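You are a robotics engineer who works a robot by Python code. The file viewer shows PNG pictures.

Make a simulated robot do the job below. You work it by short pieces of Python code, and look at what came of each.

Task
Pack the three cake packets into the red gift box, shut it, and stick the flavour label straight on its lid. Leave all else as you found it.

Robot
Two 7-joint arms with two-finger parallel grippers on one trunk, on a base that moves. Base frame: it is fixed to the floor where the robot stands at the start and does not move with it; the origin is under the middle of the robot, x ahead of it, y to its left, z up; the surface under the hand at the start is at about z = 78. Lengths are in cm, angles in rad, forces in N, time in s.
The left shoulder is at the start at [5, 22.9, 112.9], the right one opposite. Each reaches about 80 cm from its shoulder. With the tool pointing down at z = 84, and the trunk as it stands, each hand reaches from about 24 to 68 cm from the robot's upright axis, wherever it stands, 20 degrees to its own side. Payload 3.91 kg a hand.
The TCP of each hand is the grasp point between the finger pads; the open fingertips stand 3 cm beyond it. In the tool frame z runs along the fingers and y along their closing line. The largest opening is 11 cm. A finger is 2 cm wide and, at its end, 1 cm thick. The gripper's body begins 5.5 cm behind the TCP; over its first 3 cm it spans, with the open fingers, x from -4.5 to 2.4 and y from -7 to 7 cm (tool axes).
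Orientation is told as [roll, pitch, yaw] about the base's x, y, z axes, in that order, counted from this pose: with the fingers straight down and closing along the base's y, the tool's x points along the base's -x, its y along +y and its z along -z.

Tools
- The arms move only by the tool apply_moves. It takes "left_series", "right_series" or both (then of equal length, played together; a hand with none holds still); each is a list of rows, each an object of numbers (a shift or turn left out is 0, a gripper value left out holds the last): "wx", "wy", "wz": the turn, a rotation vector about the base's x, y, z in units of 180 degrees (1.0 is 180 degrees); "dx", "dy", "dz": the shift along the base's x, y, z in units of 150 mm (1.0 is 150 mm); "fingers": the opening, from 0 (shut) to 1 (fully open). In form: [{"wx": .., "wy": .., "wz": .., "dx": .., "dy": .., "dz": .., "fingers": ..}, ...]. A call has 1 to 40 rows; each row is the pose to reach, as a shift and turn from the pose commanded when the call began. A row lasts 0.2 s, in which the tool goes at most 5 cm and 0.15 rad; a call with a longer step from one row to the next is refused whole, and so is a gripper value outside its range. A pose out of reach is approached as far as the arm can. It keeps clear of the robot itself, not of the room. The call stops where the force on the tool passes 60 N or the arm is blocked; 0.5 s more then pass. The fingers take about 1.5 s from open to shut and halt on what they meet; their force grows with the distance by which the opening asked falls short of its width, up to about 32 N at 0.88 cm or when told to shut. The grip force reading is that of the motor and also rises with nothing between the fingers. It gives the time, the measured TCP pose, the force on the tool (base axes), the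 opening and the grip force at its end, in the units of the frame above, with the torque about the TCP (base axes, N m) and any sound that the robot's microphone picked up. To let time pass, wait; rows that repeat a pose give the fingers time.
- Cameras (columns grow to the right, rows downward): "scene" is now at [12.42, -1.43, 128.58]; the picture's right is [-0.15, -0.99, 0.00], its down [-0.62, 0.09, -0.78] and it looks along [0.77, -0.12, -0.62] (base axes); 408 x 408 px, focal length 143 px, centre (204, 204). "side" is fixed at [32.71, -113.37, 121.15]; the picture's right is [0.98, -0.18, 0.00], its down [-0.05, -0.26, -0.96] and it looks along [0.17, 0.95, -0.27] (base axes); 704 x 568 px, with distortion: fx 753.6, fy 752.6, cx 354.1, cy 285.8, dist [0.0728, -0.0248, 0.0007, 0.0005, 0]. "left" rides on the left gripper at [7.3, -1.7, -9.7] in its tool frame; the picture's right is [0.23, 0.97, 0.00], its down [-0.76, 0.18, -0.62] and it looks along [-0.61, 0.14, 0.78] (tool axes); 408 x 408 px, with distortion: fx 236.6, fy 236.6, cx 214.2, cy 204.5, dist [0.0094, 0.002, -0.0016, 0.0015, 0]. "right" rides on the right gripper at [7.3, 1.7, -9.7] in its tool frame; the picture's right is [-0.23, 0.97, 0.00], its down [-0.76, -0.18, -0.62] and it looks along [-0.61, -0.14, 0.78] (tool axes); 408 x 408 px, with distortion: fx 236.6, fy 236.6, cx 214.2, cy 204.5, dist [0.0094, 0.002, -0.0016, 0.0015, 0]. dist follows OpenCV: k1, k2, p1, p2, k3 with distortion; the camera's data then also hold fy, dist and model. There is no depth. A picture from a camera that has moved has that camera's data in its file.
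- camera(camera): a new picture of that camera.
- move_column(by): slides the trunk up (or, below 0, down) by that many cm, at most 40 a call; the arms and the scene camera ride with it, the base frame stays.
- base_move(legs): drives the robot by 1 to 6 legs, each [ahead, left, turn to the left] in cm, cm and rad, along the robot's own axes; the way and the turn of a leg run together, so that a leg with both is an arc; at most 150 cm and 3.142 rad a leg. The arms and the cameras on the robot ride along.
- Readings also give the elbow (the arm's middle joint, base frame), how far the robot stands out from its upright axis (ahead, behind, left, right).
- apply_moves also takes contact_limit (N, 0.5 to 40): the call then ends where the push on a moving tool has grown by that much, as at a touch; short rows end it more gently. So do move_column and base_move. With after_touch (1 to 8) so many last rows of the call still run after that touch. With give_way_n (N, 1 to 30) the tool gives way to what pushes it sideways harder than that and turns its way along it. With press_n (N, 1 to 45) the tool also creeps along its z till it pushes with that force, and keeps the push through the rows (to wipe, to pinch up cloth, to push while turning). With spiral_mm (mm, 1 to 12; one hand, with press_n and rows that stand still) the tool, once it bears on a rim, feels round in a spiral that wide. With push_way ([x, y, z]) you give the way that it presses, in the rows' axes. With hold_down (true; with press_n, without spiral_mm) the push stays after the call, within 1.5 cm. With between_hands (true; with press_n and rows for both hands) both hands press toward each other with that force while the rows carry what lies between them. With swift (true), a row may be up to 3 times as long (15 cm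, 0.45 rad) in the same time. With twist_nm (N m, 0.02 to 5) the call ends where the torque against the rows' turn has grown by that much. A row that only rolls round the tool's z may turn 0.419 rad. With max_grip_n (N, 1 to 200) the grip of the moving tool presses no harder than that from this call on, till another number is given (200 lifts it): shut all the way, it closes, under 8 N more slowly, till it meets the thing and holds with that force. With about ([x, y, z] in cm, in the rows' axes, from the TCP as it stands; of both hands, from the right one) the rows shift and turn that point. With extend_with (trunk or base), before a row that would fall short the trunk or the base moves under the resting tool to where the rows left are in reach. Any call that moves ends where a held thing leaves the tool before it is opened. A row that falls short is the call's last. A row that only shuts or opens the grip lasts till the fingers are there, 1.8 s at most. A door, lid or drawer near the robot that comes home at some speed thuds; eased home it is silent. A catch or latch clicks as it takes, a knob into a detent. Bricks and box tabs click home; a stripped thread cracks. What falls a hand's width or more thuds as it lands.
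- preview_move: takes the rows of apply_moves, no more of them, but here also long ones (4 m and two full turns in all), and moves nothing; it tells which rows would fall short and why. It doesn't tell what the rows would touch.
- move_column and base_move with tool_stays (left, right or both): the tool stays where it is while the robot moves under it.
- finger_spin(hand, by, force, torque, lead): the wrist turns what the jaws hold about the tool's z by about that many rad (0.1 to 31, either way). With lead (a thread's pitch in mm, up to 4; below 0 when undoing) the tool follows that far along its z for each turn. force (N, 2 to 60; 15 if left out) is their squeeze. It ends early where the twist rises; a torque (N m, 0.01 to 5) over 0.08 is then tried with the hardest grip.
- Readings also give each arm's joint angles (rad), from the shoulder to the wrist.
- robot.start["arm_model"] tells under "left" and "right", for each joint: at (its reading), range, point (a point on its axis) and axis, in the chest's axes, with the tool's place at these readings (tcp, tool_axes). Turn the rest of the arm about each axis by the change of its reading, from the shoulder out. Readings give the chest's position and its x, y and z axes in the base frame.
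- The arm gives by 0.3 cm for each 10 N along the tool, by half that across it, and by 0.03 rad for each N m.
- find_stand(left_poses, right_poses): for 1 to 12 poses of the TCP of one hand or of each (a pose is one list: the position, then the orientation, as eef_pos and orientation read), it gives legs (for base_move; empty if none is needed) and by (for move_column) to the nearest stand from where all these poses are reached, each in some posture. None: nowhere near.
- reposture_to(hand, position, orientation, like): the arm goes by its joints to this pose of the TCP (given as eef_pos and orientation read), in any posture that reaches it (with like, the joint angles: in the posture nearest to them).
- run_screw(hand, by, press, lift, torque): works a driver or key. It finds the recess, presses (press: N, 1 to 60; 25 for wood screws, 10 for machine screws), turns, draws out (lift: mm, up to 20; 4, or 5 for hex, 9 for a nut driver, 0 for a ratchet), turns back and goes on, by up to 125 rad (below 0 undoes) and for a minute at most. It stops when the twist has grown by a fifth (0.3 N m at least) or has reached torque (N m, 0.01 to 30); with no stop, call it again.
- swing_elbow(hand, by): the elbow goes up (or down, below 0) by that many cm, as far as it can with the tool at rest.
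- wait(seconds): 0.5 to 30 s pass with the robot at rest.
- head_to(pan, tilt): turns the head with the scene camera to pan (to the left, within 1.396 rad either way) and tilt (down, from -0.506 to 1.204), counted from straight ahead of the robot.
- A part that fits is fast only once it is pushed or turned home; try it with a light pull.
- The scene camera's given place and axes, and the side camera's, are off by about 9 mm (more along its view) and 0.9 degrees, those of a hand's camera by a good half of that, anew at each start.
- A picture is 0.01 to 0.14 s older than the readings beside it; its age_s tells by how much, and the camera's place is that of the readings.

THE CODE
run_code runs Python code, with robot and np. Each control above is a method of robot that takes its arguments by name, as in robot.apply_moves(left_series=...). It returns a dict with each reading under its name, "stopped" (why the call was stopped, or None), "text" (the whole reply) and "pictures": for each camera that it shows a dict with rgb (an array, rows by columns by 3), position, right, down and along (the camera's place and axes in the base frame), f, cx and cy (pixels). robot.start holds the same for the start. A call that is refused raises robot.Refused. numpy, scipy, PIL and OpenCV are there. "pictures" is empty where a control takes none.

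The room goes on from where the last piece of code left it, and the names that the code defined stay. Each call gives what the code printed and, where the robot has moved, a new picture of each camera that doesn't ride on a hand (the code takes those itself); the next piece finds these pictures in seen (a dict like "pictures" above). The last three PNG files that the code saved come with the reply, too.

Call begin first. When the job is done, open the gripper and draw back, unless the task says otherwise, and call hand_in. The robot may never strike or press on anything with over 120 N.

Request:
begin()

```text
The code runs in /workdir/runs/start0.
t: 0.0
left_eef_pos: [53.96, 20.49, 96.56]
left_orientation: [0.0, 0.001, -0.001]
left_ft_force: [0.0, -0.8, -0.2]
left_torque: [0.03, -0.02, 0.04]
left_grip_width: 11.01
left_finger_force: 0.0
left_joint angles: [1.185, 0.497, -0.838, 1.407, 1.105, -2.011, 0.677]
left_elbow: [31.48, 36.43, 103.52]
right_eef_pos: [50.81, -19.7, 104.0]
right_orientation: [0.0, -0.001, 0.0]
right_ft_force: [-0.1, 0.2, -0.8]
right_torque: [0.03, -0.01, 0.0]
right_grip_width: 11.0
right_finger_force: 0.1
right_joint angles: [1.541, 0.642, -1.204, 1.522, -1.614, 1.918, -2.274]
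right_elbow: [30.81, -39.85, 112.65]
trunk travel left (down, up): [-34.9, 15.4]
robot x, y, heading: [-0.1, 0.01, 0.001]
stands out: [58.8, 29.5, 43.9, 47.1]
chest position: [0.04, 0.06, 113.03]
chest axes: [[1.0, 0.0, 0.0], [0.0, 1.0, 0.0], [0.0, 0.0, 1.0]]
head pan, tilt: [-0.15, 0.674]
at 0 s; pictures: scene, side
```

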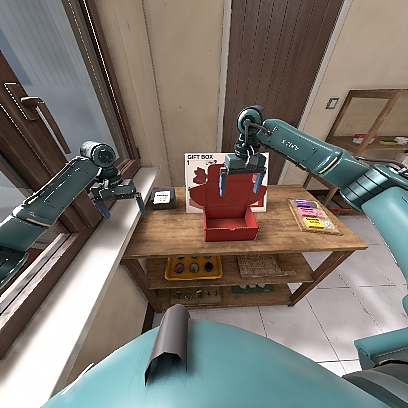

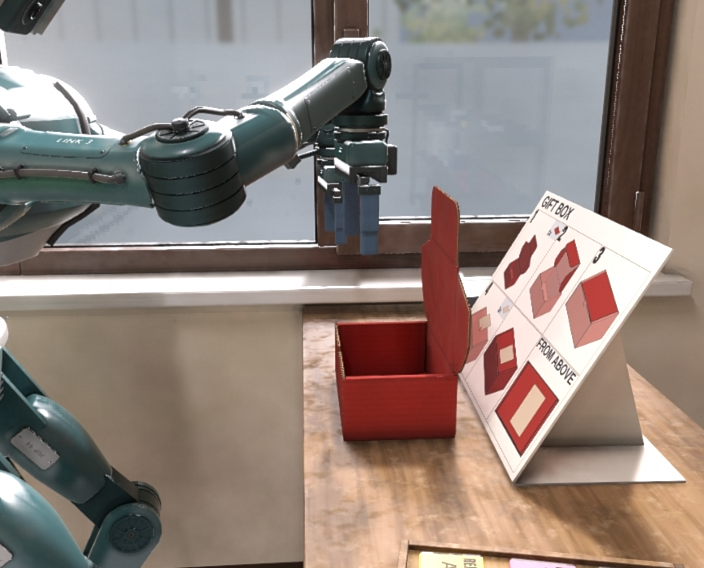

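```python
import numpy as np, cv2
from PIL import Image
def save(p,name,s=2,crop=None):
    a=p['rgb'] if isinstance(p,dict) else p
    if crop is not None:
        x0,y0,x1,y1=crop; a=a[y0:y1,x0:x1]
    Image.fromarray(a).resize((int(a.shape[1]*s),int(a.shape[0]*s)),Image.LANCZOS).save(name)
def cam(c):
    return robot.camera(camera=c)['pictures'][c]
print(robot.start.keys())
print(robot.start['arm_model'])
L=cam('left');R=cam('right');S=cam('scene')
print({k:v for k,v in R.items() if k!='rgb'})
save(L,'l.png');save(R,'r.png');save(S,'s.png',4,(120,130,380,290))
```

```text
dict_keys(['stopped', 'text', 't', 'left_eef_pos', 'left_orientation', 'left_ft_force', 'left_torque', 'left_grip_width', 'left_finger_force', 'left_joint angles', 'left_elbow', 'right_eef_pos', 'right_orientation', 'right_ft_force', 'right_torque', 'right_grip_width', 'right_finger_force', 'right_joint angles', 'right_elbow', 'trunk travel left (down, up)', 'robot x, y, heading', 'stands out', 'chest position', 'chest axes', 'head pan, tilt', 'pictures', 'arm_model'])
{'left': {'at': [1.18473, 0.4969, -0.83846, 1.40656, 1.10549, -2.0101, 0.67701], 'range': [[-1.15192, 2.96706], [-0.40143, 2.56563], [-2.56563, 2.56563], [0.03491, 2.51327], [-2.86234, 2.86234], [-2.00713, 2.00713], [-3.00197, 3.00197]], 'point': [[5.0, 16.46, 0.0], [5.0, 22.9, 0.0], [12.57, 27.33, -3.08], [31.4, 36.37, -9.29], [39.6, 32.08, -6.02], [53.99, 20.52, 2.65], [53.99, 20.52, -2.85]], 'axis': [[0.0, -1.0, 0.0], [0.3766, 0.0, 0.9264], [-0.8143, -0.4767, 0.3311], [0.0152, -0.5877, -0.8089], [-0.7055, 0.5669, -0.4252], [-0.6264, -0.7795, 0.0], [0.0001, -0.0001, 1.0]], 'slides': [False, False, False, False, False, False, False], 'tcp': [53.99, 20.52, -16.35], 'tool_axes': [[-1.0, -0.0001, 0.0001], [-0.0001, 1.0, 0.0001], [-0.0001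, 0.0001, -1.0]]}, 'right': {'at': [1.5406, 0.6428, -1.20393, 1.52263, -1.61443, 1.91812, -2.27399], 'range': [[-1.15192, 2.96706], [-0.40143, 2.56563], [-2.56563, 2.56563], [0.03491, 2.51327], [-2.86234, 2.86234], [-2.00713, 2.00713], [-3.00197, 3.00197]], 'point': [[5.0, -16.46, 0.0], [5.0, -22.9, 0.0], [12.44, -28.47, -0.22], [30.94, -39.99, -0.07], [38.32, -34.37, 3.12], [50.72, -19.73, 10.05], [50.72, -19.73, 4.55]], 'axis': [[0.0, -1.0, 0.0], [-0.0302, 0.0, -0.9995], [0.8001, -0.5994, -0.0242], [-0.1867, -0.2871, 0.9395], [0.6079, 0.7175, 0.3401], [-0.7629, 0.6465, -0.0004], [0.0, -0.0005, -1.0]], 'slides': [False, False, False, False, False, False, False], 'tcp': [50.72, -19.74, -8.95], 'tool_axes': [[-1.0, -0.0001, 0.0], [-0.0001, 1.0, -0.0005], [0.0, -0.0005, -1.0]]}}
{'position': array([ 43.5, -18. , 113.6]), 'right': array([ 0.2282,  0.9736, -0.0016]), 'down': array([ 0.7613, -0.1774,  0.6236]), 'along': array([ 0.6069, -0.1436, -0.7817]), 'f': 236.6, 'cx': 214.2, 'cy': 204.5, 'fy': 236.6, 'dist': array([ 0.0094,  0.002 , -0.0016,  0.0015,  0.    ]), 'model': 'radial', 'age_s': 0.05}
at 0 s; pictures: l.png, r.png, s.png
```

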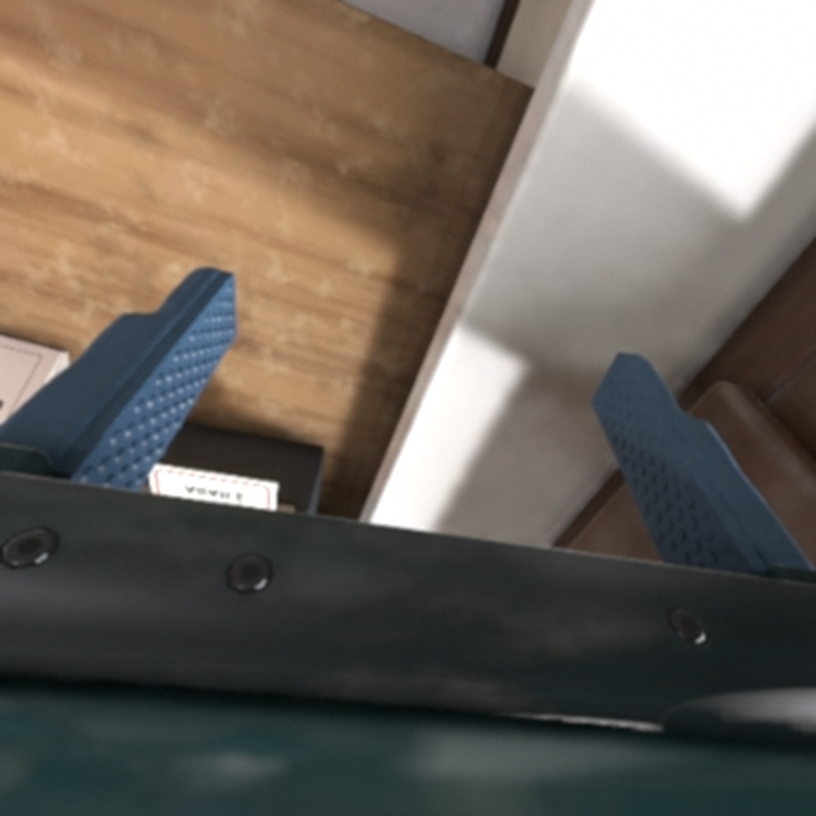

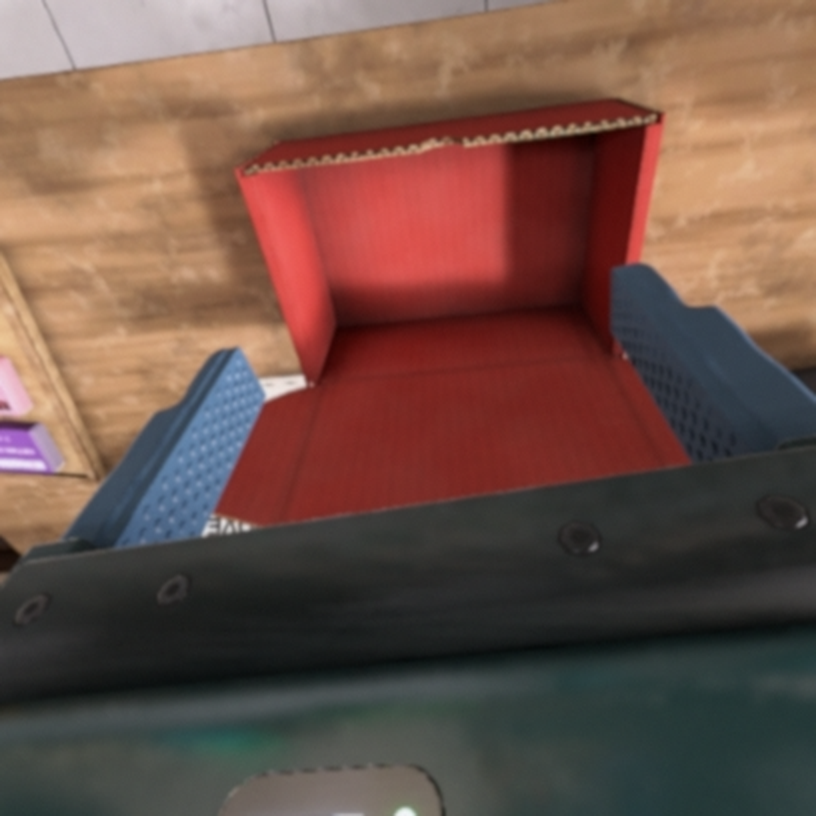

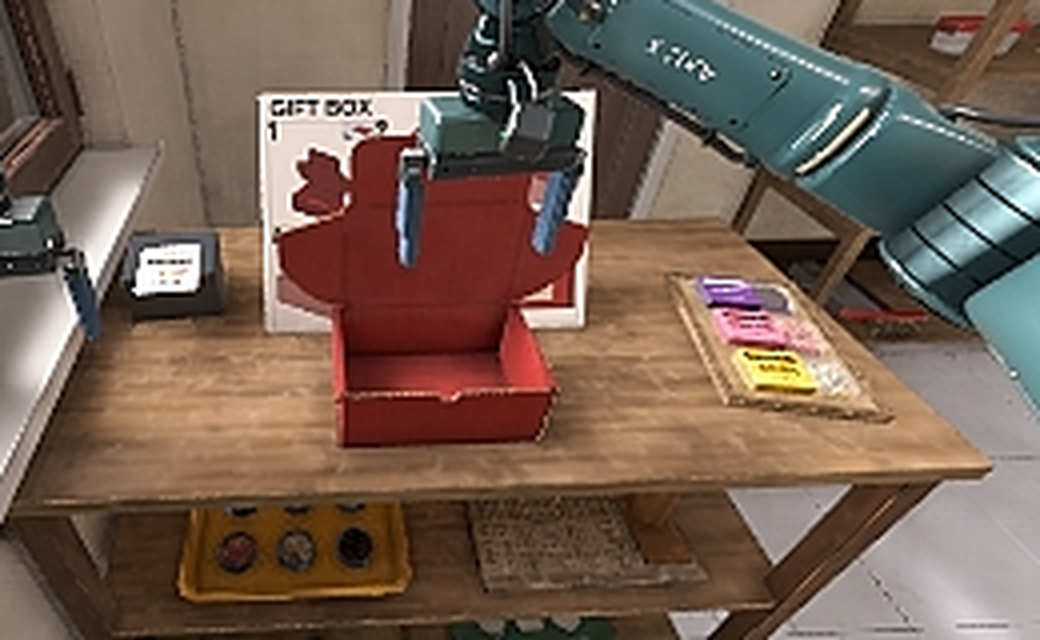

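```python
D=cam('side')
print({k:v for k,v in D.items() if k!='rgb'})
print({k:v for k,v in S.items() if k!='rgb'})
save(D,'d.png',3.5,(440,180,700,500))
save(D,'d2.png',3.5,(310,170,520,460))
src=np.float32([[547,191],[672,248],[514,481],[459,375]])
dst=np.float32([[0,0],[1000,0],[1000,800],[0,800]])
H=cv2.getPerspectiveTransform(src,dst)
save(cv2.warpPerspective(D['rgb'],H,(1000,800),flags=cv2.INTER_CUBIC),'card.png',1)
```

```text
{'position': array([  32.71, -113.37,  121.15]), 'right': array([ 0.9841, -0.1777,  0.    ]), 'down': array([-0.0475, -0.2632, -0.9636]), 'along': array([ 0.1712,  0.9482, -0.2674]), 'f': 753.6, 'cx': 354.1, 'cy': 285.8, 'fy': 752.6, 'dist': array([ 0.0728, -0.0248,  0.0007,  0.0005,  0.    ]), 'model': 'radial', 'age_s': 0.061}
{'position': array([ 12.42,  -1.43, 128.58]), 'right': array([-0.1489, -0.9889,  0.    ]), 'down': array([-0.6163,  0.0928, -0.782 ]), 'along': array([ 0.7733, -0.1164, -0.6233]), 'f': 143.2, 'cx': 204.0, 'cy': 204.0, 'age_s': 0.046}
at 0 s; pictures: d.png, d2.png, card.png
```

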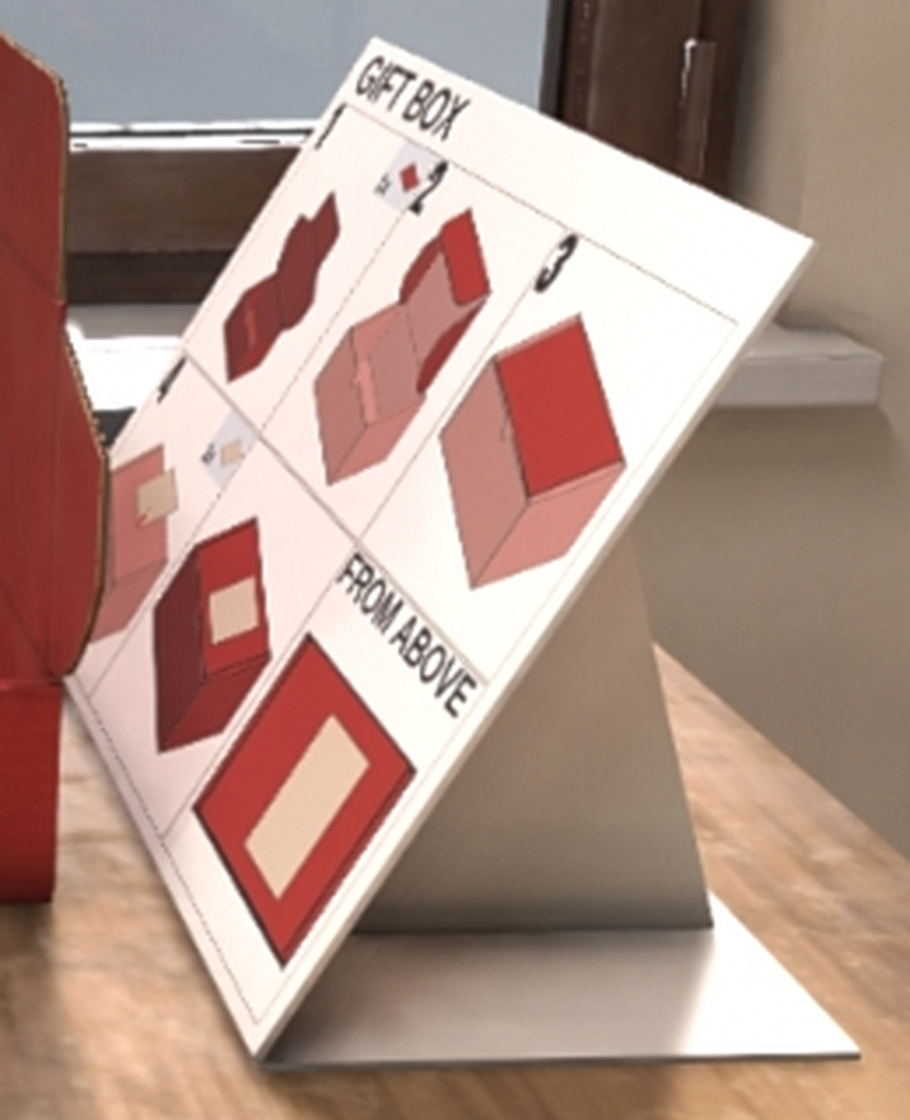

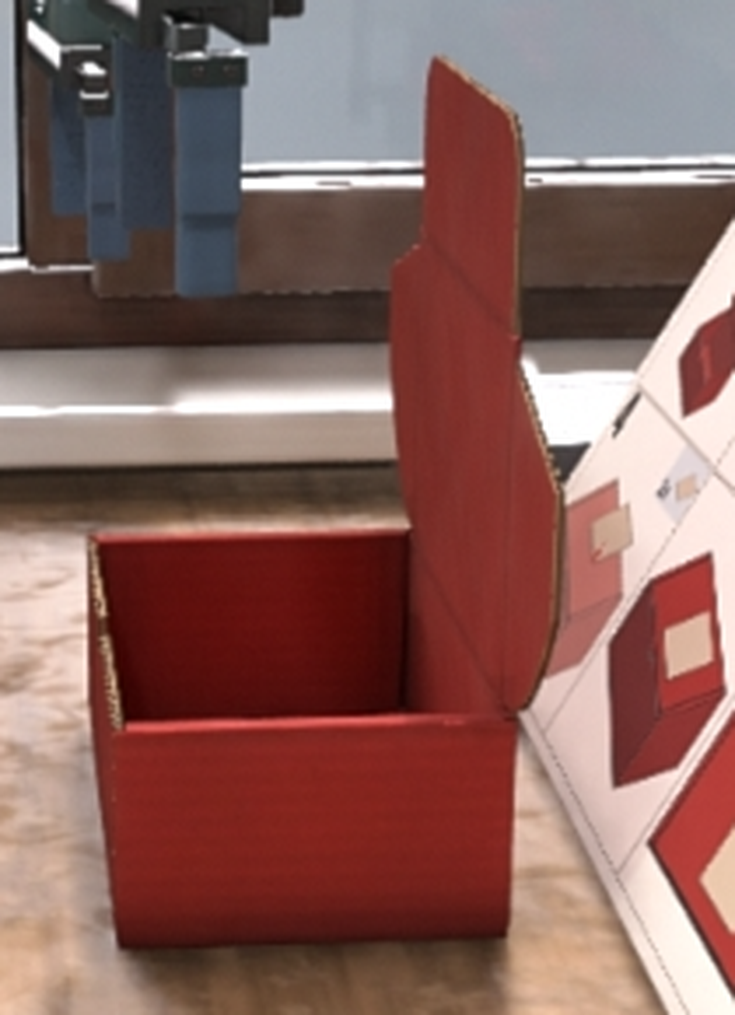

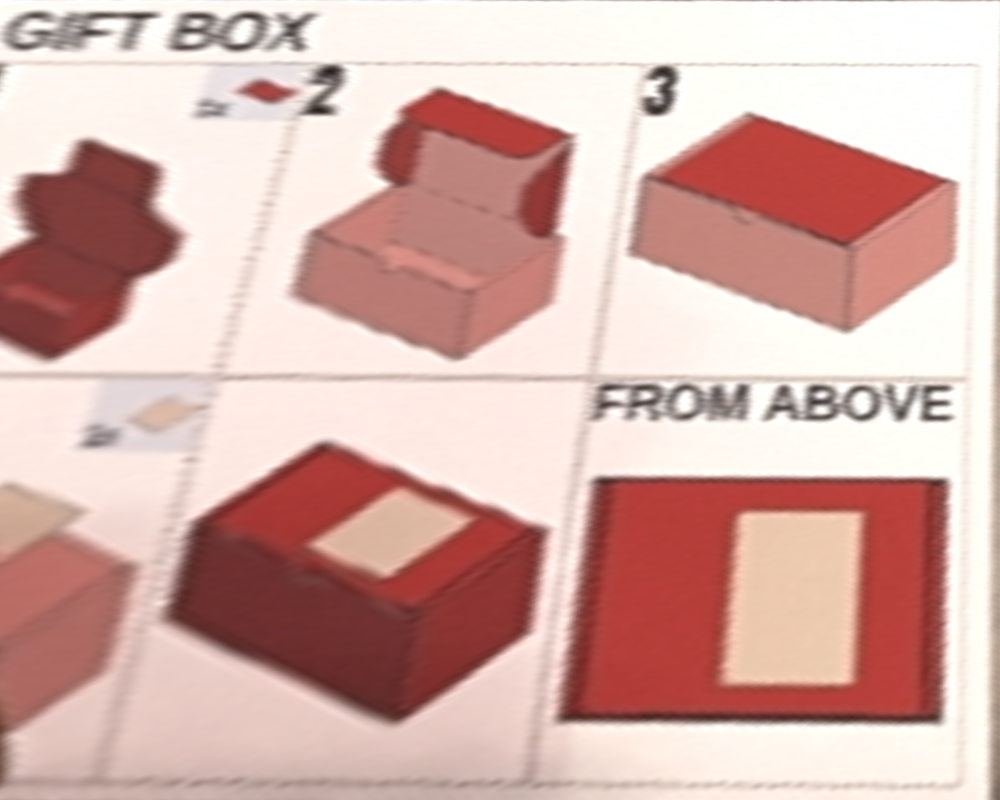

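```python
from scipy.spatial.transform import Rotation as Rot
R0=np.diag([-1.,1,-1])
def K(p): return np.array([[p['f'],0,p['cx']],[0,p.get('fy',p['f']),p['cy']],[0,0,1.]])
def Rc(p): return np.array([p['right'],p['down'],p['along']],float)
def ray(p,uv):
    d=p.get('dist',None); d=np.zeros(5) if d is None else np.array(d,float)
    n=cv2.undistortPoints(np.array([[uv]],float),K(p),d)[0,0]
    v=Rc(p).T@np.array([n[0],n[1],1.]); return np.array(p['position'],float),v/np.linalg.norm(v)
def onz(p,uv,z):
    o,v=ray(p,uv); return o+v*(z-o[2])/v[2]
def onplane(p,uv,p0,n):
    o,v=ray(p,uv); n=np.array(n,float); return o+v*((np.array(p0)-o)@n)/(v@n)
def proj(p,X):
    X=np.atleast_2d(np.array(X,float)); d=p.get('dist',None); d=np.zeros(5) if d is None else np.array(d,float)
    c=(X-np.array(p['position']))@Rc(p).T
    return cv2.projectPoints(c,np.zeros(3),np.zeros(3),K(p),d)[0][:,0]
def tri(*obs):
    A=np.zeros((3,3));b=np.zeros(3);rs=[]
    for p,uv in obs:
        o,v=ray(p,uv);M=np.eye(3)-np.outer(v,v);A+=M;b+=M@o;rs.append((o,M))
    X=np.linalg.solve(A,b); return X.round(2),[round(float(np.linalg.norm(M@(X-o))),2) for o,M in rs]
np.set_printoptions(precision=2,suppress=True)
print('FR',tri((D,(344.3,378)),(R,(118.5,85))))
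print('FL',tri((D,(335.7,323.7)),(R,(332,56.5))))
print('BR',tri((D,(457.7,374.6)),(R,(156,193))))
print('BL',tri((D,(427.1,321.7)),(R,(312,178))))
print('FRb',tri((D,(343.7,440)),(R,(139,70.5))))
print(onz(D,(343.7,440),78),onz(D,(455.1,437.4),78))
for n,uv in dict(pur=(120+742/4,130+295/4),pink=(120+765/4,130+330/4),yel=(120+795/4,130+372/4),lab=(120+172/4,130+268/4)).items(): print(n,onz(S,uv,80))
for n,uv in dict(tFL=(120+10/4,130+512/4),tFR=(120+990/4,130+468/4),tBR=(120+722/4,130+218/4),cardL=(120+268/4,130+332/4),cardR=(120+585/4,130+328/4)).items(): print(n,onz(S,uv,78))
print('flap top R',tri((D,(310+510/3.5,170+105/3.5)),(S,(120+500/4,130+135/4))))
print('flap top L',tri((D,(310+437/3.5,170+58/3.5)),(S,(120+360/4,130+138/4))))
print('card TL',tri((D,(547,191)),(S,(120+257/4,130+94/4))))
print('card TR',tri((D,(672,248)),(S,(120+595/4,130+90/4))))
print('card BR',tri((D,(514,481)),(S,(120+585/4,130+328/4))))
```

```text
FR (array([ 46.77, -29.31,  85.89]), [0.09, 0.09])
FL (array([49.27, -7.29, 85.5 ]), [0.21, 0.21])
BR (array([ 60.72, -30.68,  86.  ]), [0.21, 0.21])
BL (array([63.08, -9.02, 85.8 ]), [0.43, 0.43])
FRb (array([ 46.74, -29.18,  77.59]), [0.14, 0.14])
[ 46.46 -29.99  78.  ] [ 60.15 -31.7   78.  ]
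pur [ 64.66 -65.29  80.  ]
pink [ 57.77 -63.2   80.  ]
yel [ 50.65 -61.33  80.  ]
lab [82.67 12.04 80.  ]
tFL [46.88 25.09 78.  ]
tFR [ 37.07 -73.2   78.  ]
tBR [ 86.5  -79.28  78.  ]
cardL [69.   -0.92 78.  ]
cardR [ 63.54 -42.46  78.  ]
flap top R (array([ 61.51, -24.56, 106.56]), [0.1, 0.1])
flap top L (array([ 62.73, -11.3 , 106.46]), [0.22, 0.22])
card TL (array([ 83.5 ,  -2.33, 103.94]), [0.2, 0.2])
card TR (array([ 78.42, -43.93, 104.1 ]), [0.13, 0.13])
card BR (array([ 63.53, -42.51,  77.9 ]), [0.08, 0.08])
at 0 s; pictures: none, as the robot has not moved
```

```python
ST=dict(robot.start)
def upd(r):
    global ST
    for k,v in r.items():
        if k not in('pictures',): ST[k]=v
    return r
def Rof(rpy): return Rot.from_euler('xyz',rpy).as_matrix()@R0
def rpy(Rm): return Rot.from_matrix(Rm@R0.T).as_euler('xyz')
def pose(h): return np.array(ST[h+'_eef_pos'],float),Rof(ST[h+'_orientation'])
def row(dp,w,f=None):
    r=dict(dx=float(dp[0]/15),dy=float(dp[1]/15),dz=float(dp[2]/15),wx=float(w[0]/np.pi),wy=float(w[1]/np.pi),wz=float(w[2]/np.pi))
    if f is not None: r['fingers']=float(np.clip(f,0,1))
    return r
def path(h,wps,step=3.0,rstep=0.12):
    # wps: list of (pos,R or None, opening cm or None); returns list of absolute (p,R,f)
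    p,Rm=pose(h); out=[]
    for wp in wps:
        q=p if wp[0] is None else np.array(wp[0],float); Q=Rm if len(wp)<2 or wp[1] is None else wp[1]; f=wp[2] if len(wp)>2 else None
        w=Rot.from_matrix(Q@Rm.T).as_rotvec()
        n=max(1,int(np.ceil(np.linalg.norm(q-p)/step)),int(np.ceil(np.linalg.norm(w)/rstep)))
        for i in range(1,n+1):
            out.append((p+(q-p)*i/n,Rot.from_rotvec(w*i/n).as_matrix()@Rm,f))
        p,Rm=q,Q
    return out
def rows(h,pts):
    p,Rm=pose(h)
    return [row(q-p,Rot.from_matrix(Q@Rm.T).as_rotvec(),None if f is None else f/11.) for q,Q,f in pts]
def rep(r,hs=('left','right')):
    s='t=%.1f stopped=%s'%(r.get('t',0),r.get('stopped'))
    for h in hs:
        s+='\n  %s p=%s o=%s F=%s T=%s w=%s gf=%s'%(h,r[h+'_eef_pos'],r[h+'_orientation'],r[h+'_ft_force'],r[h+'_torque'],r[h+'_grip_width'],r[h+'_finger_force'])
    known=('t:','left_','right_','trunk','robot x','stands','chest','head')
    ex=[l for l in r['text'].split('\n') if l.strip() and not l.startswith(known)]
    if ex: s+='\n  '+' | '.join(ex)
    print(s)
def go(h,wps,step=3.0,rstep=0.12,quiet=False,**kw):
    pts=path(h,wps,step,rstep)
    while pts:
        r=upd(robot.apply_moves(**{h+'_series':rows(h,pts[:40])},**kw)); pts=pts[40:]
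        if r['stopped']: break
    if not quiet: rep(r,(h,))
    return r
def prev(h,wps,step=5,rstep=0.15):
    pts=path(h,wps,step,rstep)
    if len(pts)>40: pts=[pts[i] for i in np.linspace(0,len(pts)-1,40).astype(int)]
    r=robot.preview_move(**{h+'_series':rows(h,pts)}); print(r['text']); return r
def grip(h,w,**kw):
    r=upd(robot.apply_moves(**{h+'_series':[dict(fingers=w/11.)]},**kw)); rep(r,(h,)); return r
def Ry(yaw,pitch=0,roll=0): return Rof([roll,pitch,yaw])
prev('right',[((48,-40,104),),((52,-62,98),Ry(-0.12))])
r=go('right',[((48,-40,104),),((52,-62,98),Ry(-0.12))])
print(r['text'])
R1=cam('right');save(R1,'r.png',2.5)
```

```text
right hand would fall short: row 8, 9, 10 (row 8: joint 7 at its end (1 is at the shoulder); short by 3.4 cm and 0.017 rad; another posture of the arm reaches the last pose; with extend_with the robot looks for a place from which the rows are in reach)
t=2.7 stopped=None
  right p=[49.65, -49.82, 101.15] o=[-0.004, 0.002, -0.057] F=[-0.5, -0.4, 1.5] T=[-0.01, 0.02, 0.0] w=11.0 gf=0.2
  right hand out of reach, approached as far as the arm can: row 11 (row 11: joint 7 at its end (1 is at the shoulder); short by 1.3 cm and 0.0 rad) | right joints allow a turn about the tool's z of: [5.934, 0.0]
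t: 2.7
left_eef_pos: [53.95, 20.5, 96.56]
left_orientation: [0.0, 0.001, -0.001]
left_ft_force: [-0.1, 0.4, -0.1]
left_torque: [0.02, -0.01, 0.01]
left_grip_width: 11.01
left_finger_force: 0.1
left_joint angles: [1.183, 0.497, -0.838, 1.407, 1.105, -2.011, 0.677]
left_elbow: [31.48, 36.43, 103.52]
right_eef_pos: [49.65, -49.82, 101.15]
right_orientation: [-0.004, 0.002, -0.057]
right_ft_force: [-0.5, -0.4, 1.5]
right_torque: [-0.01, 0.02, 0.0]
right_grip_width: 11.0
right_finger_force: 0.2
right_joint angles: [1.703, 1.126, -1.529, 1.201, -1.58, 1.744, -3.009]
right_elbow: [19.95, -49.78, 115.0]
right hand out of reach, approached as far as the arm can: row 11 (row 11: joint 7 at its end (1 is at the shoulder); short by 1.3 cm and 0.0 rad)
right joints allow a turn about the tool's z of: [5.934, 0.0]
trunk travel left (down, up): [-34.9, 15.4]
robot x, y, heading: [-0.1, 0.01, 0.001]
stands out: [58.8, 29.5, 43.9, 56.9]
chest position: [0.03, 0.07, 113.04]
chest axes: [[1.0, 0.0, 0.0], [0.0, 1.0, -0.0001], [0.0, 0.0001, 1.0]]
head pan, tilt: [-0.15, 0.674]
at 3 s; pictures: scene, side, r.png
```

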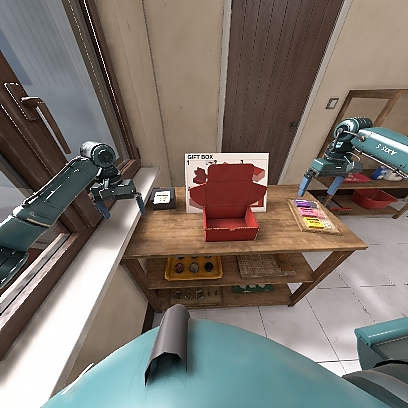

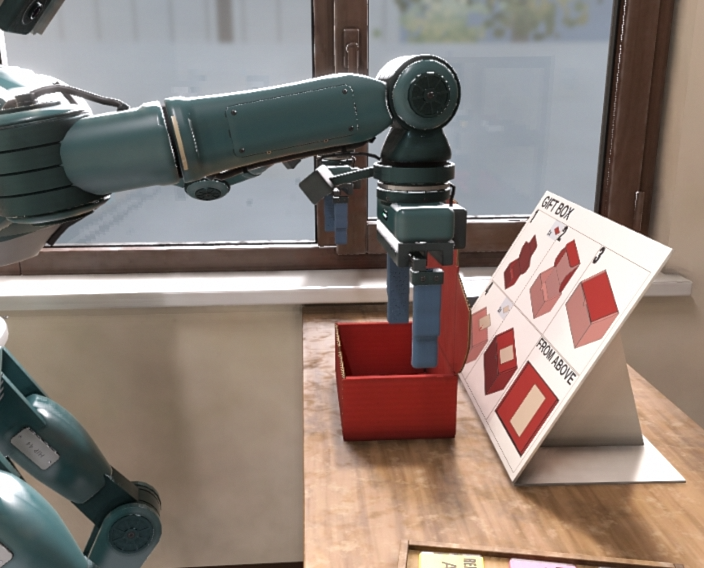

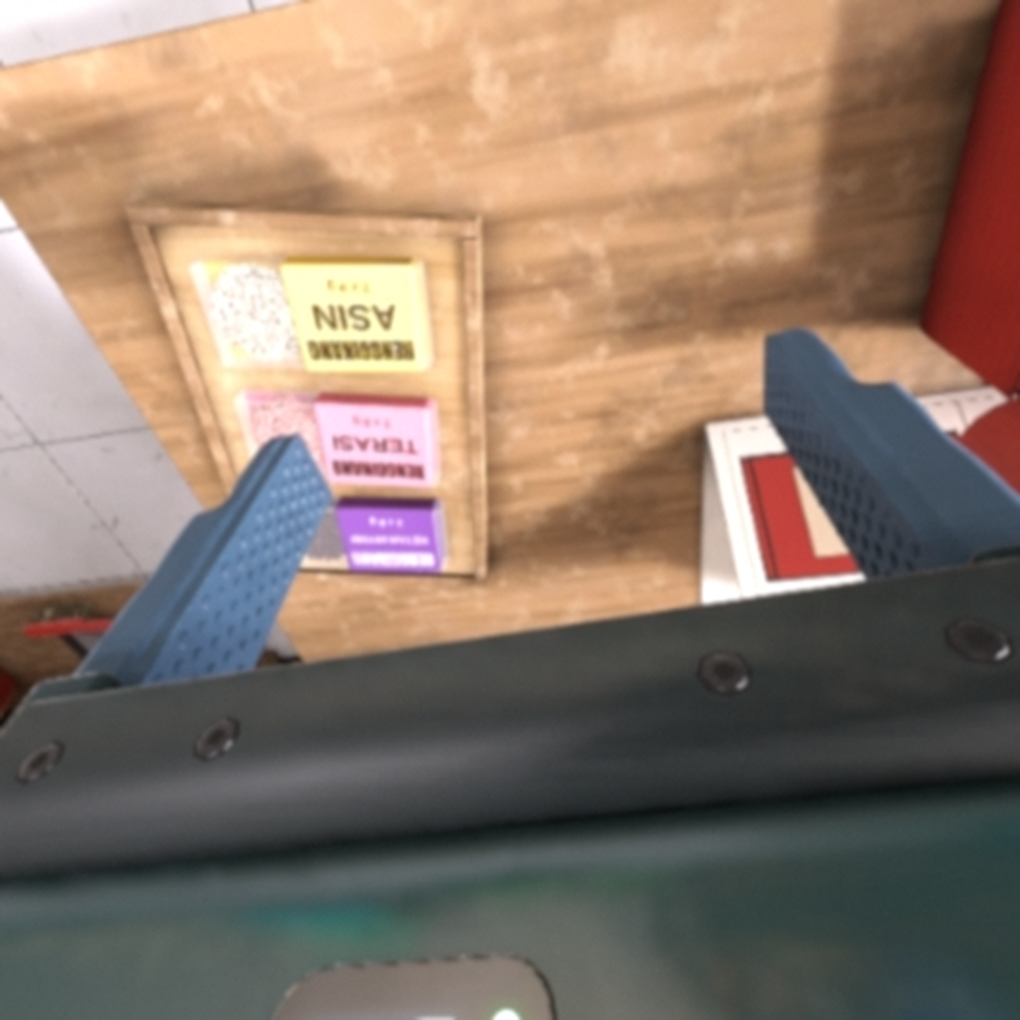

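```python
AM=robot.start['arm_model']
def fk(h,q,full=False):
    m=AM[h]; T=np.eye(4); pts=[]
    for i in range(7):
        a=np.array(m['axis'][i]);a/=np.linalg.norm(a);p=np.array(m['point'][i])
        pts.append((T@np.r_[p,1])[:3])
        Rr=Rot.from_rotvec(a*(q[i]-m['at'][i])).as_matrix();E=np.eye(4);E[:3,:3]=Rr;E[:3,3]=p-Rr@p;T=T@E
    C=np.array(ST['chest axes']).T;c=np.array(ST['chest position'])
    p=c+C@(T@np.r_[m['tcp'],1])[:3];Rm=C@T[:3,:3]@np.array(m['tool_axes']).T
    if full: return p,Rm,[c+C@x for x in pts]
    return p,Rm
print(fk('right',ST['right_joint angles']))
for n,uv in dict(y1=(195,262),y2=(420,258),y3=(432,370),y4=(222,368),p1=(240,395),p2=(433,400),p3=(438,485),u2=(443,502),u3=(446,572),t1=(127,207),t2=(481,216),t3=(485,578)).items(): print(n,onz(R1,np.array(uv)/2.5,80))
r=go('right',[((52,-56,101),Ry(-0.8)),((56,-60,98),Ry(-1.65))])
R2=cam('right');save(R2,'r.png',2.5)
print(ST['right_joint angles'])
```

```text
(array([ 49.62, -49.78, 101.21]), array([[-1.  ,  0.06, -0.  ],
       [ 0.06,  1.  , -0.  ],
       [ 0.  , -0.  , -1.  ]]))
y1 [ 46.11 -66.57  80.  ]
y2 [ 49.08 -55.7   80.  ]
y3 [ 54.78 -57.44  80.  ]
y4 [ 51.38 -68.69  80.  ]
p1 [ 53.11 -68.7   80.  ]
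p2 [ 56.53 -58.11  80.  ]
p3 [ 62.27 -60.17  80.  ]
u2 [ 63.66 -60.38  80.  ]
u3 [ 69.71 -62.6   80.  ]
t1 [ 43.11 -68.09  80.  ]
t2 [ 48.15 -52.15  80.  ]
t3 [ 71.09 -60.08  80.  ]
t=5.6 stopped=None
  right p=[54.5, -58.55, 99.24] o=[-0.001, -0.007, -1.345] F=[-0.4, 0.4, 0.4] T=[0.01, -0.01, 0.01] w=11.0 gf=0.0
  right hand out of reach, approached as far as the arm can: row 13 (row 13: the arm is stretched; short by 0.8 cm and 0.087 rad) | right joints allow a turn about the tool's z of: [5.411, -0.698]
[1.672, 0.724, -1.527, 0.211, -1.667, 1.665, -2.313]
at 6 s; pictures: scene, side, r.png
```

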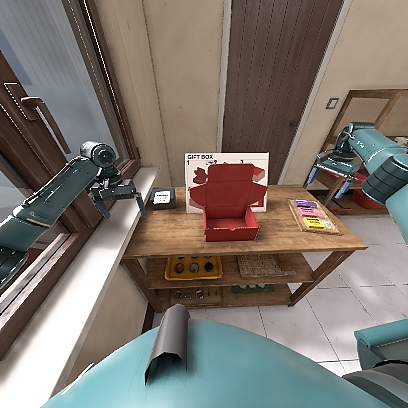

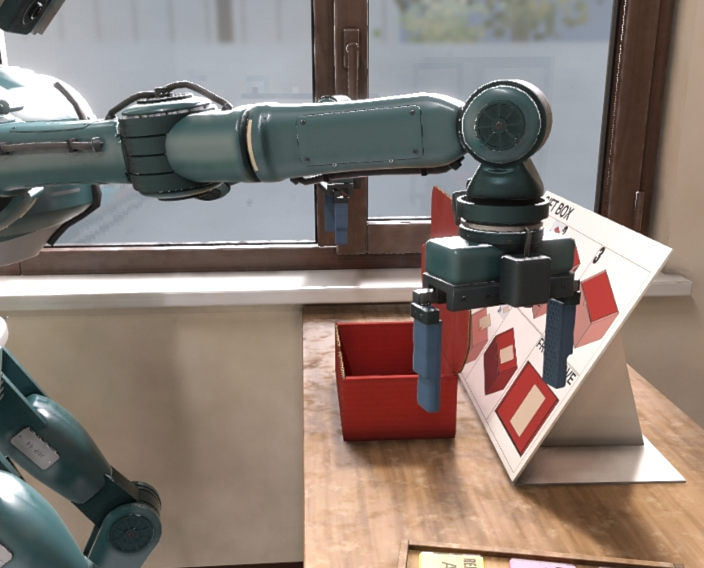

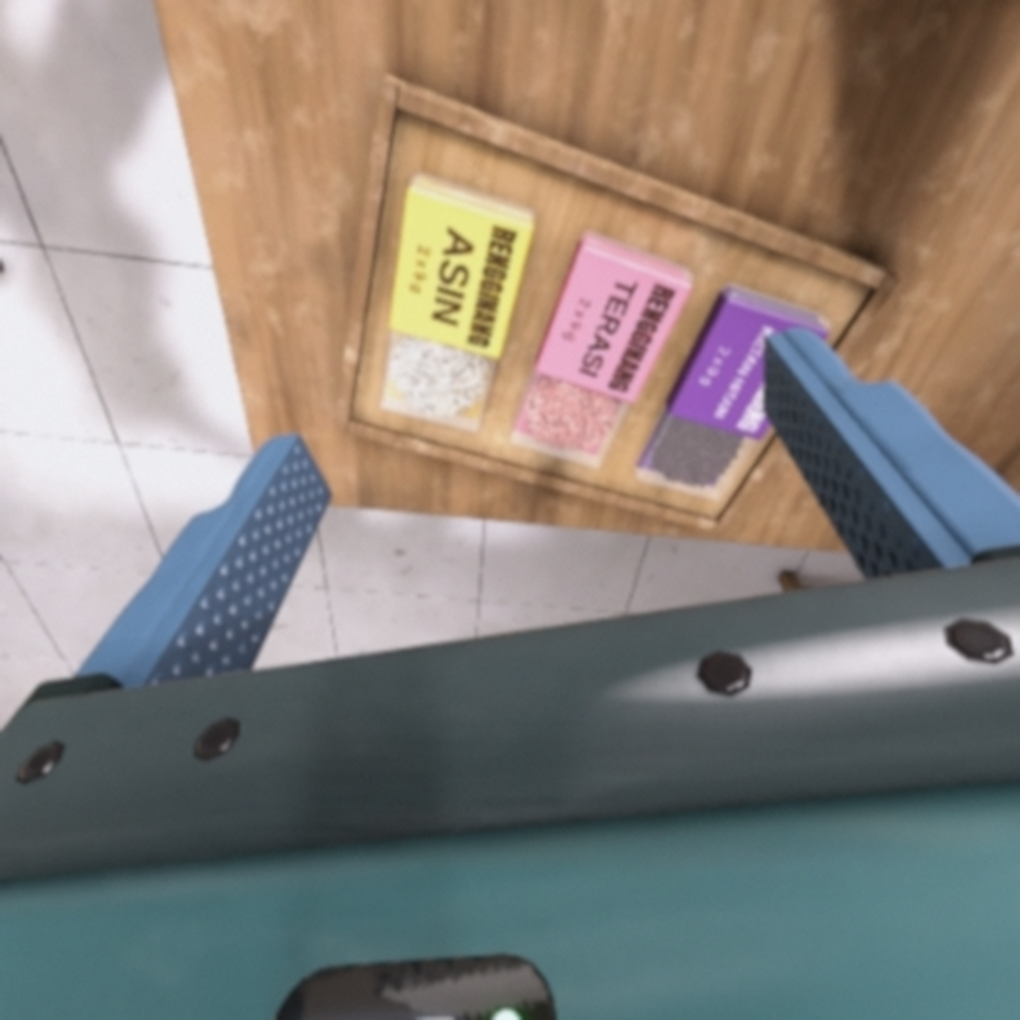

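```python
r=go('right',[((42,-48,104),Ry(-1.0))])
ims=[]
for pan,tilt in [(-1.3,1.0),(-0.6,1.2),(0.9,1.0),(0.0,0.6)]:
    upd(robot.head_to(pan=pan,tilt=tilt)); ims.append(cam('scene')['rgb'])
save(np.vstack([np.hstack(ims[:2]),np.hstack(ims[2:])]),'s.png',1.4)
print(ST['text'])
```

```text
t=7.6 stopped=None
  right p=[42.1, -47.9, 103.97] o=[0.002, 0.001, -0.999] F=[0.5, -0.3, 0.5] T=[-0.04, 0.02, 0.02] w=11.0 gf=0.2
  right joints allow a turn about the tool's z of: [4.887, -1.047]
t: 14.4
left_eef_pos: [53.96, 20.49, 96.56]
left_orientation: [0.0, 0.001, -0.001]
left_ft_force: [-0.2, 0.4, 0.5]
left_torque: [-0.01, -0.01, 0.07]
left_grip_width: 11.01
left_finger_force: 0.1
left_joint angles: [1.183, 0.496, -0.838, 1.407, 1.105, -2.011, 0.677]
left_elbow: [31.48, 36.43, 103.52]
right_eef_pos: [42.08, -47.95, 104.0]
right_orientation: [0.001, 0.003, -0.999]
right_ft_force: [-1.2, 0.6, -0.2]
right_torque: [-0.03, 0.03, 0.0]
right_grip_width: 11.0
right_finger_force: 0.0
right_joint angles: [1.716, 1.349, -1.426, 1.573, -1.534, 1.857, -1.911]
right_elbow: [13.62, -52.78, 114.18]
trunk travel left (down, up): [-34.9, 15.4]
robot x, y, heading: [-0.1, 0.01, 0.001]
stands out: [58.8, 29.5, 43.8, 58.1]
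chest position: [0.04, 0.06, 113.04]
chest axes: [[1.0, 0.0, 0.0], [0.0, 1.0, 0.0], [0.0, 0.0, 1.0]]
head pan, tilt: [-0.002, 0.6]
at 14 s; pictures: scene, side, s.png
```

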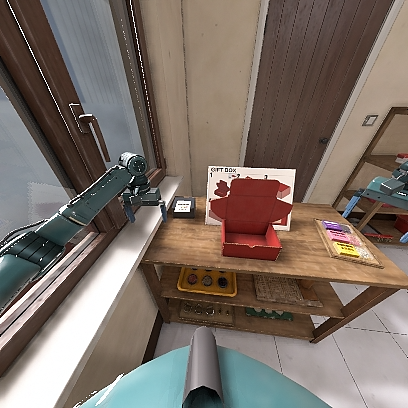

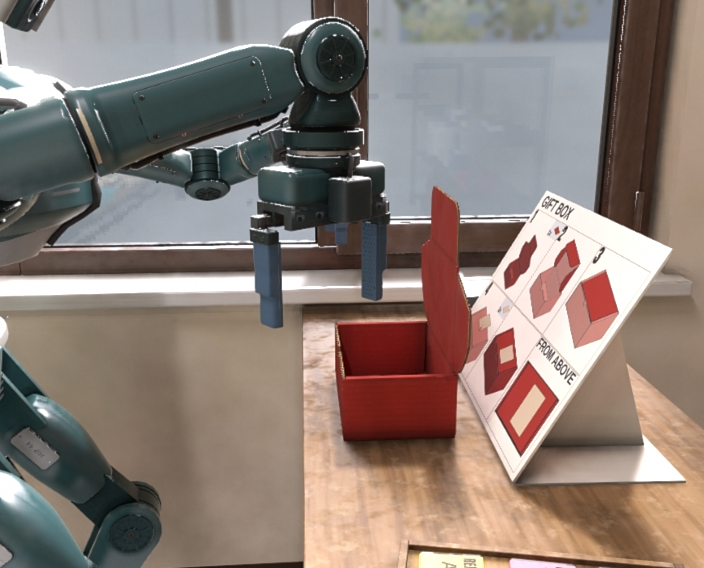

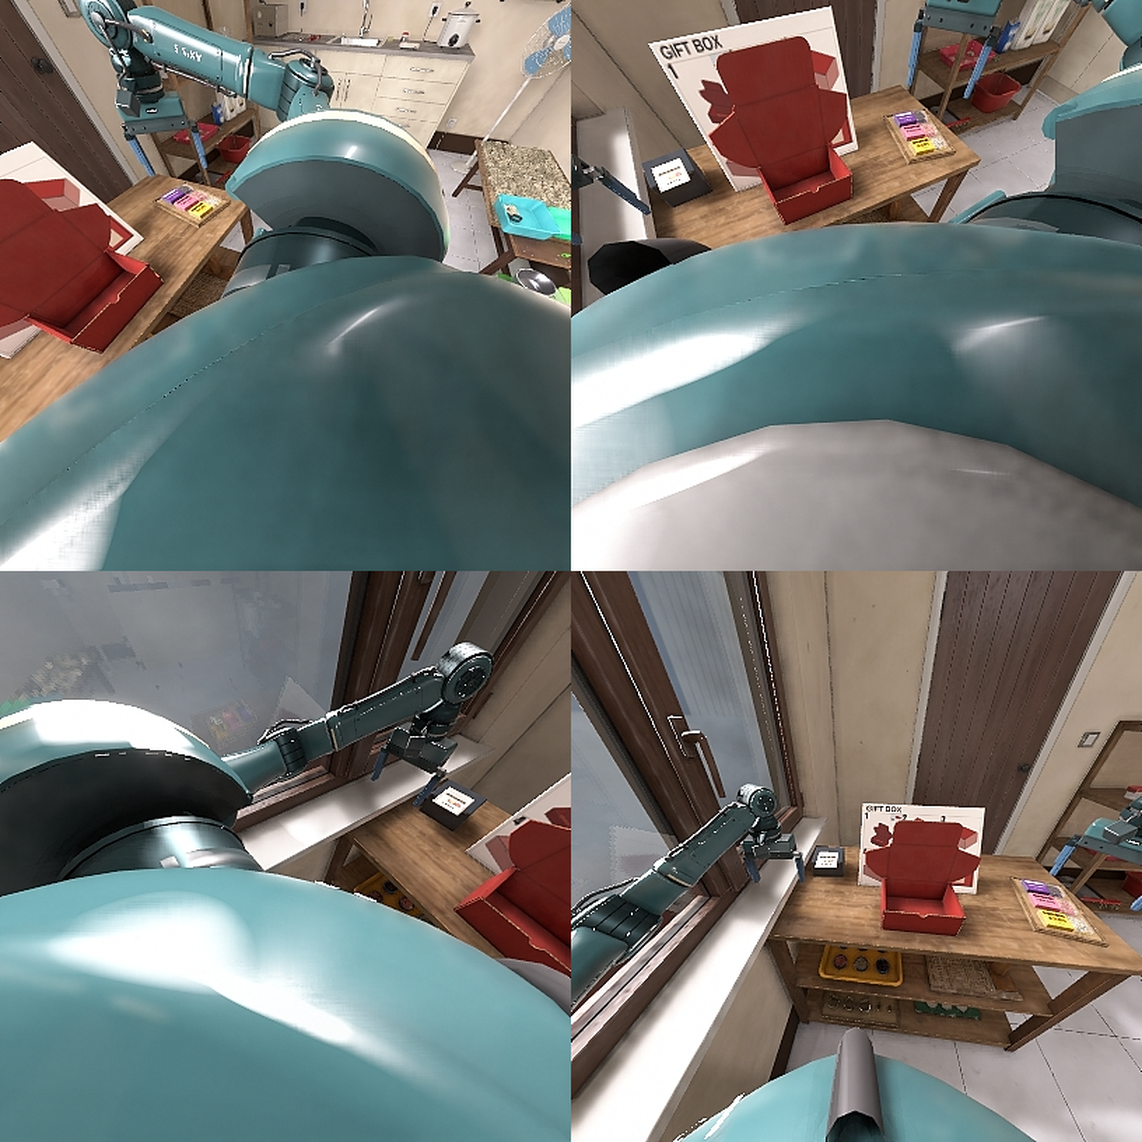

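```python
r=go('left',[((60,14,99),Ry(0,-0.3)),((66,10,96),Ry(0.1,-0.45))])
L1=cam('left');save(L1,'l.png',2.5)
r=go('right',[((38,-45,100),Ry(-3.3))],rstep=0.14)
Rb=cam('right');save(Rb,'r.png',2.5)
```

```text
t=16.5 stopped=None
  left p=[66.02, 10.12, 96.07] o=[-0.002, -0.452, 0.101] F=[0.3, 0.1, -1.4] T=[0.03, -0.02, 0.01] w=11.01 gf=0.1
  left joints allow a turn about the tool's z of: [3.84, -2.793]
t=20.3 stopped=None
  right p=[37.83, -44.98, 99.92] o=[0.003, 0.0, 2.981] F=[0.8, -0.1, -0.3] T=[-0.01, 0.05, 0.02] w=11.0 gf=0.1
  right joints allow a turn about the tool's z of: [2.443, -3.491]
at 20 s; pictures: scene, side, l.png, r.png
```

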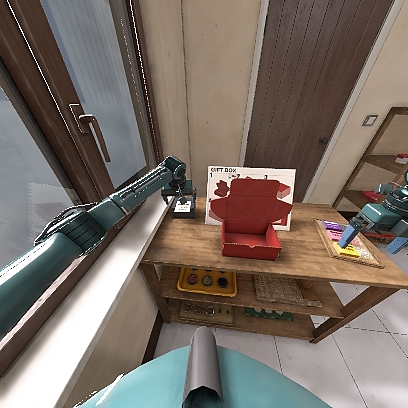

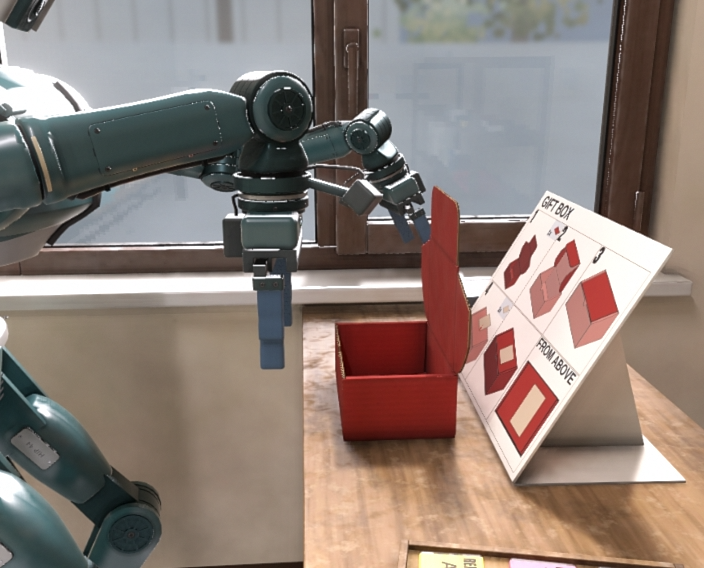

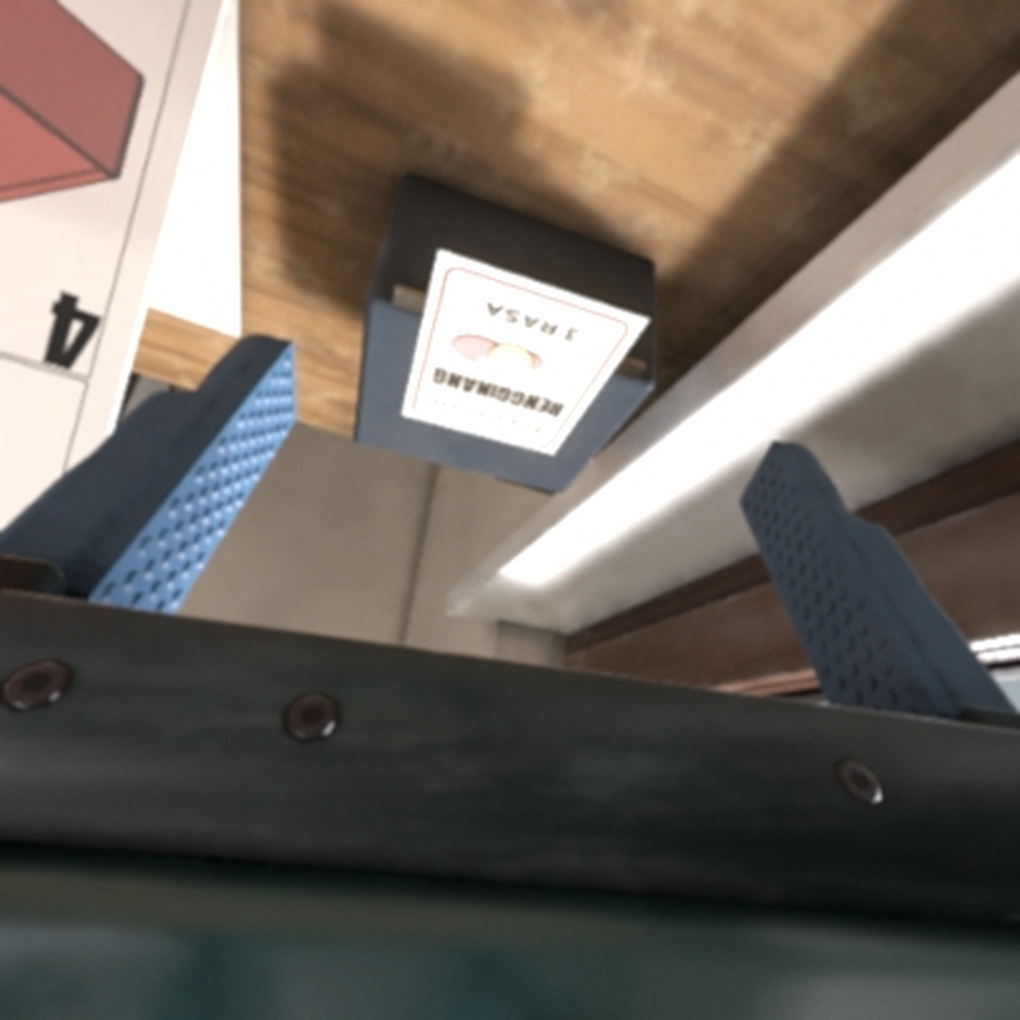

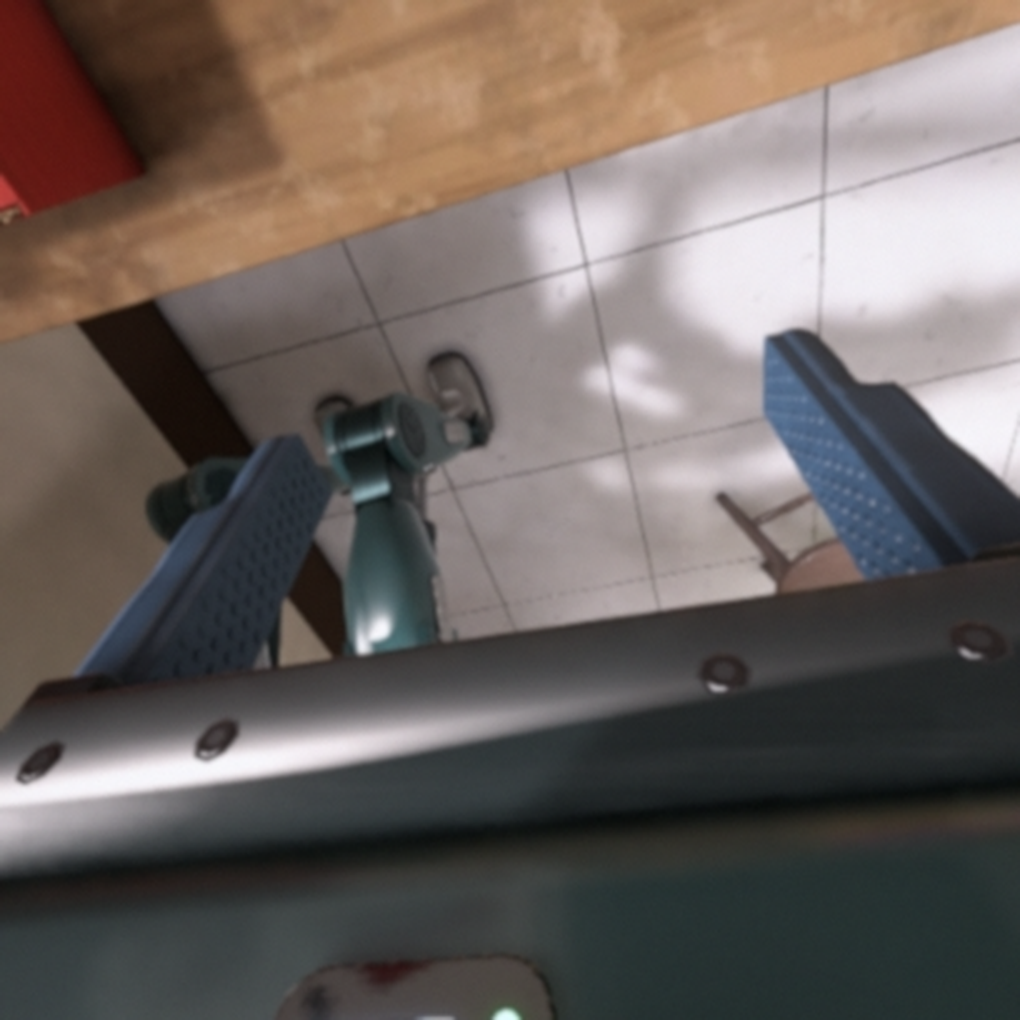

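```python
r=go('left',[((58,14,101),Ry(0,-0.3)),((38,20,102),Ry(0,-0.2))])
r=go('right',[((38,-32,102),Ry(-1.6))],rstep=0.14)
r=upd(robot.base_move(legs=[[0,-20,-0.11],[6,-13,0]]));rep(r);print(r['robot x, y, heading'],r['stands out'],r['chest position'])
```

```text
t=22.1 stopped=stopped in row 8 (left hand): the arm was blocked (forearm on something outside); the commanded pose is now the measured one
  left p=[53.39, 14.9, 101.2] o=[0.007, -0.284, -0.011] F=[0.0, 0.3, -1.0] T=[-0.02, 0.01, 0.0] w=11.01 gf=0.1
  left joints allow a turn about the tool's z of: [4.014, -2.094] | the left forearm leant on something, up to 35 N | stops so far: 1 | stopped in row 8 (left hand): the arm was blocked (forearm on something outside); the commanded pose is now the measured one
t=25.1 stopped=None
  right p=[37.98, -31.88, 101.87] o=[0.0, -0.002, -1.603] F=[-0.3, 0.9, 0.0] T=[-0.01, 0.0, -0.01] w=11.0 gf=0.0
  right joints allow a turn about the tool's z of: [3.665, -2.269] | the left forearm leant on something, up to 14 N | stops so far: 1
t=29.2 stopped=None
  left p=[58.16, -24.81, 101.15] o=[0.006, -0.284, -0.12] F=[0.2, 0.0, -0.1] T=[-0.02, -0.02, 0.01] w=11.01 gf=0.1
  right p=[37.76, -69.81, 101.94] o=[0.001, -0.001, -1.711] F=[-0.2, -0.7, 0.0] T=[-0.01, -0.01, -0.04] w=11.0 gf=0.0
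  the left forearm leant on something, up to 8 N | stops so far: 1
[3.36, -33.75, -0.107] [56.0, 29.5, 45.0, 58.3] [3.47, -33.97, 113.53]
at 29 s; pictures: scene, side
```

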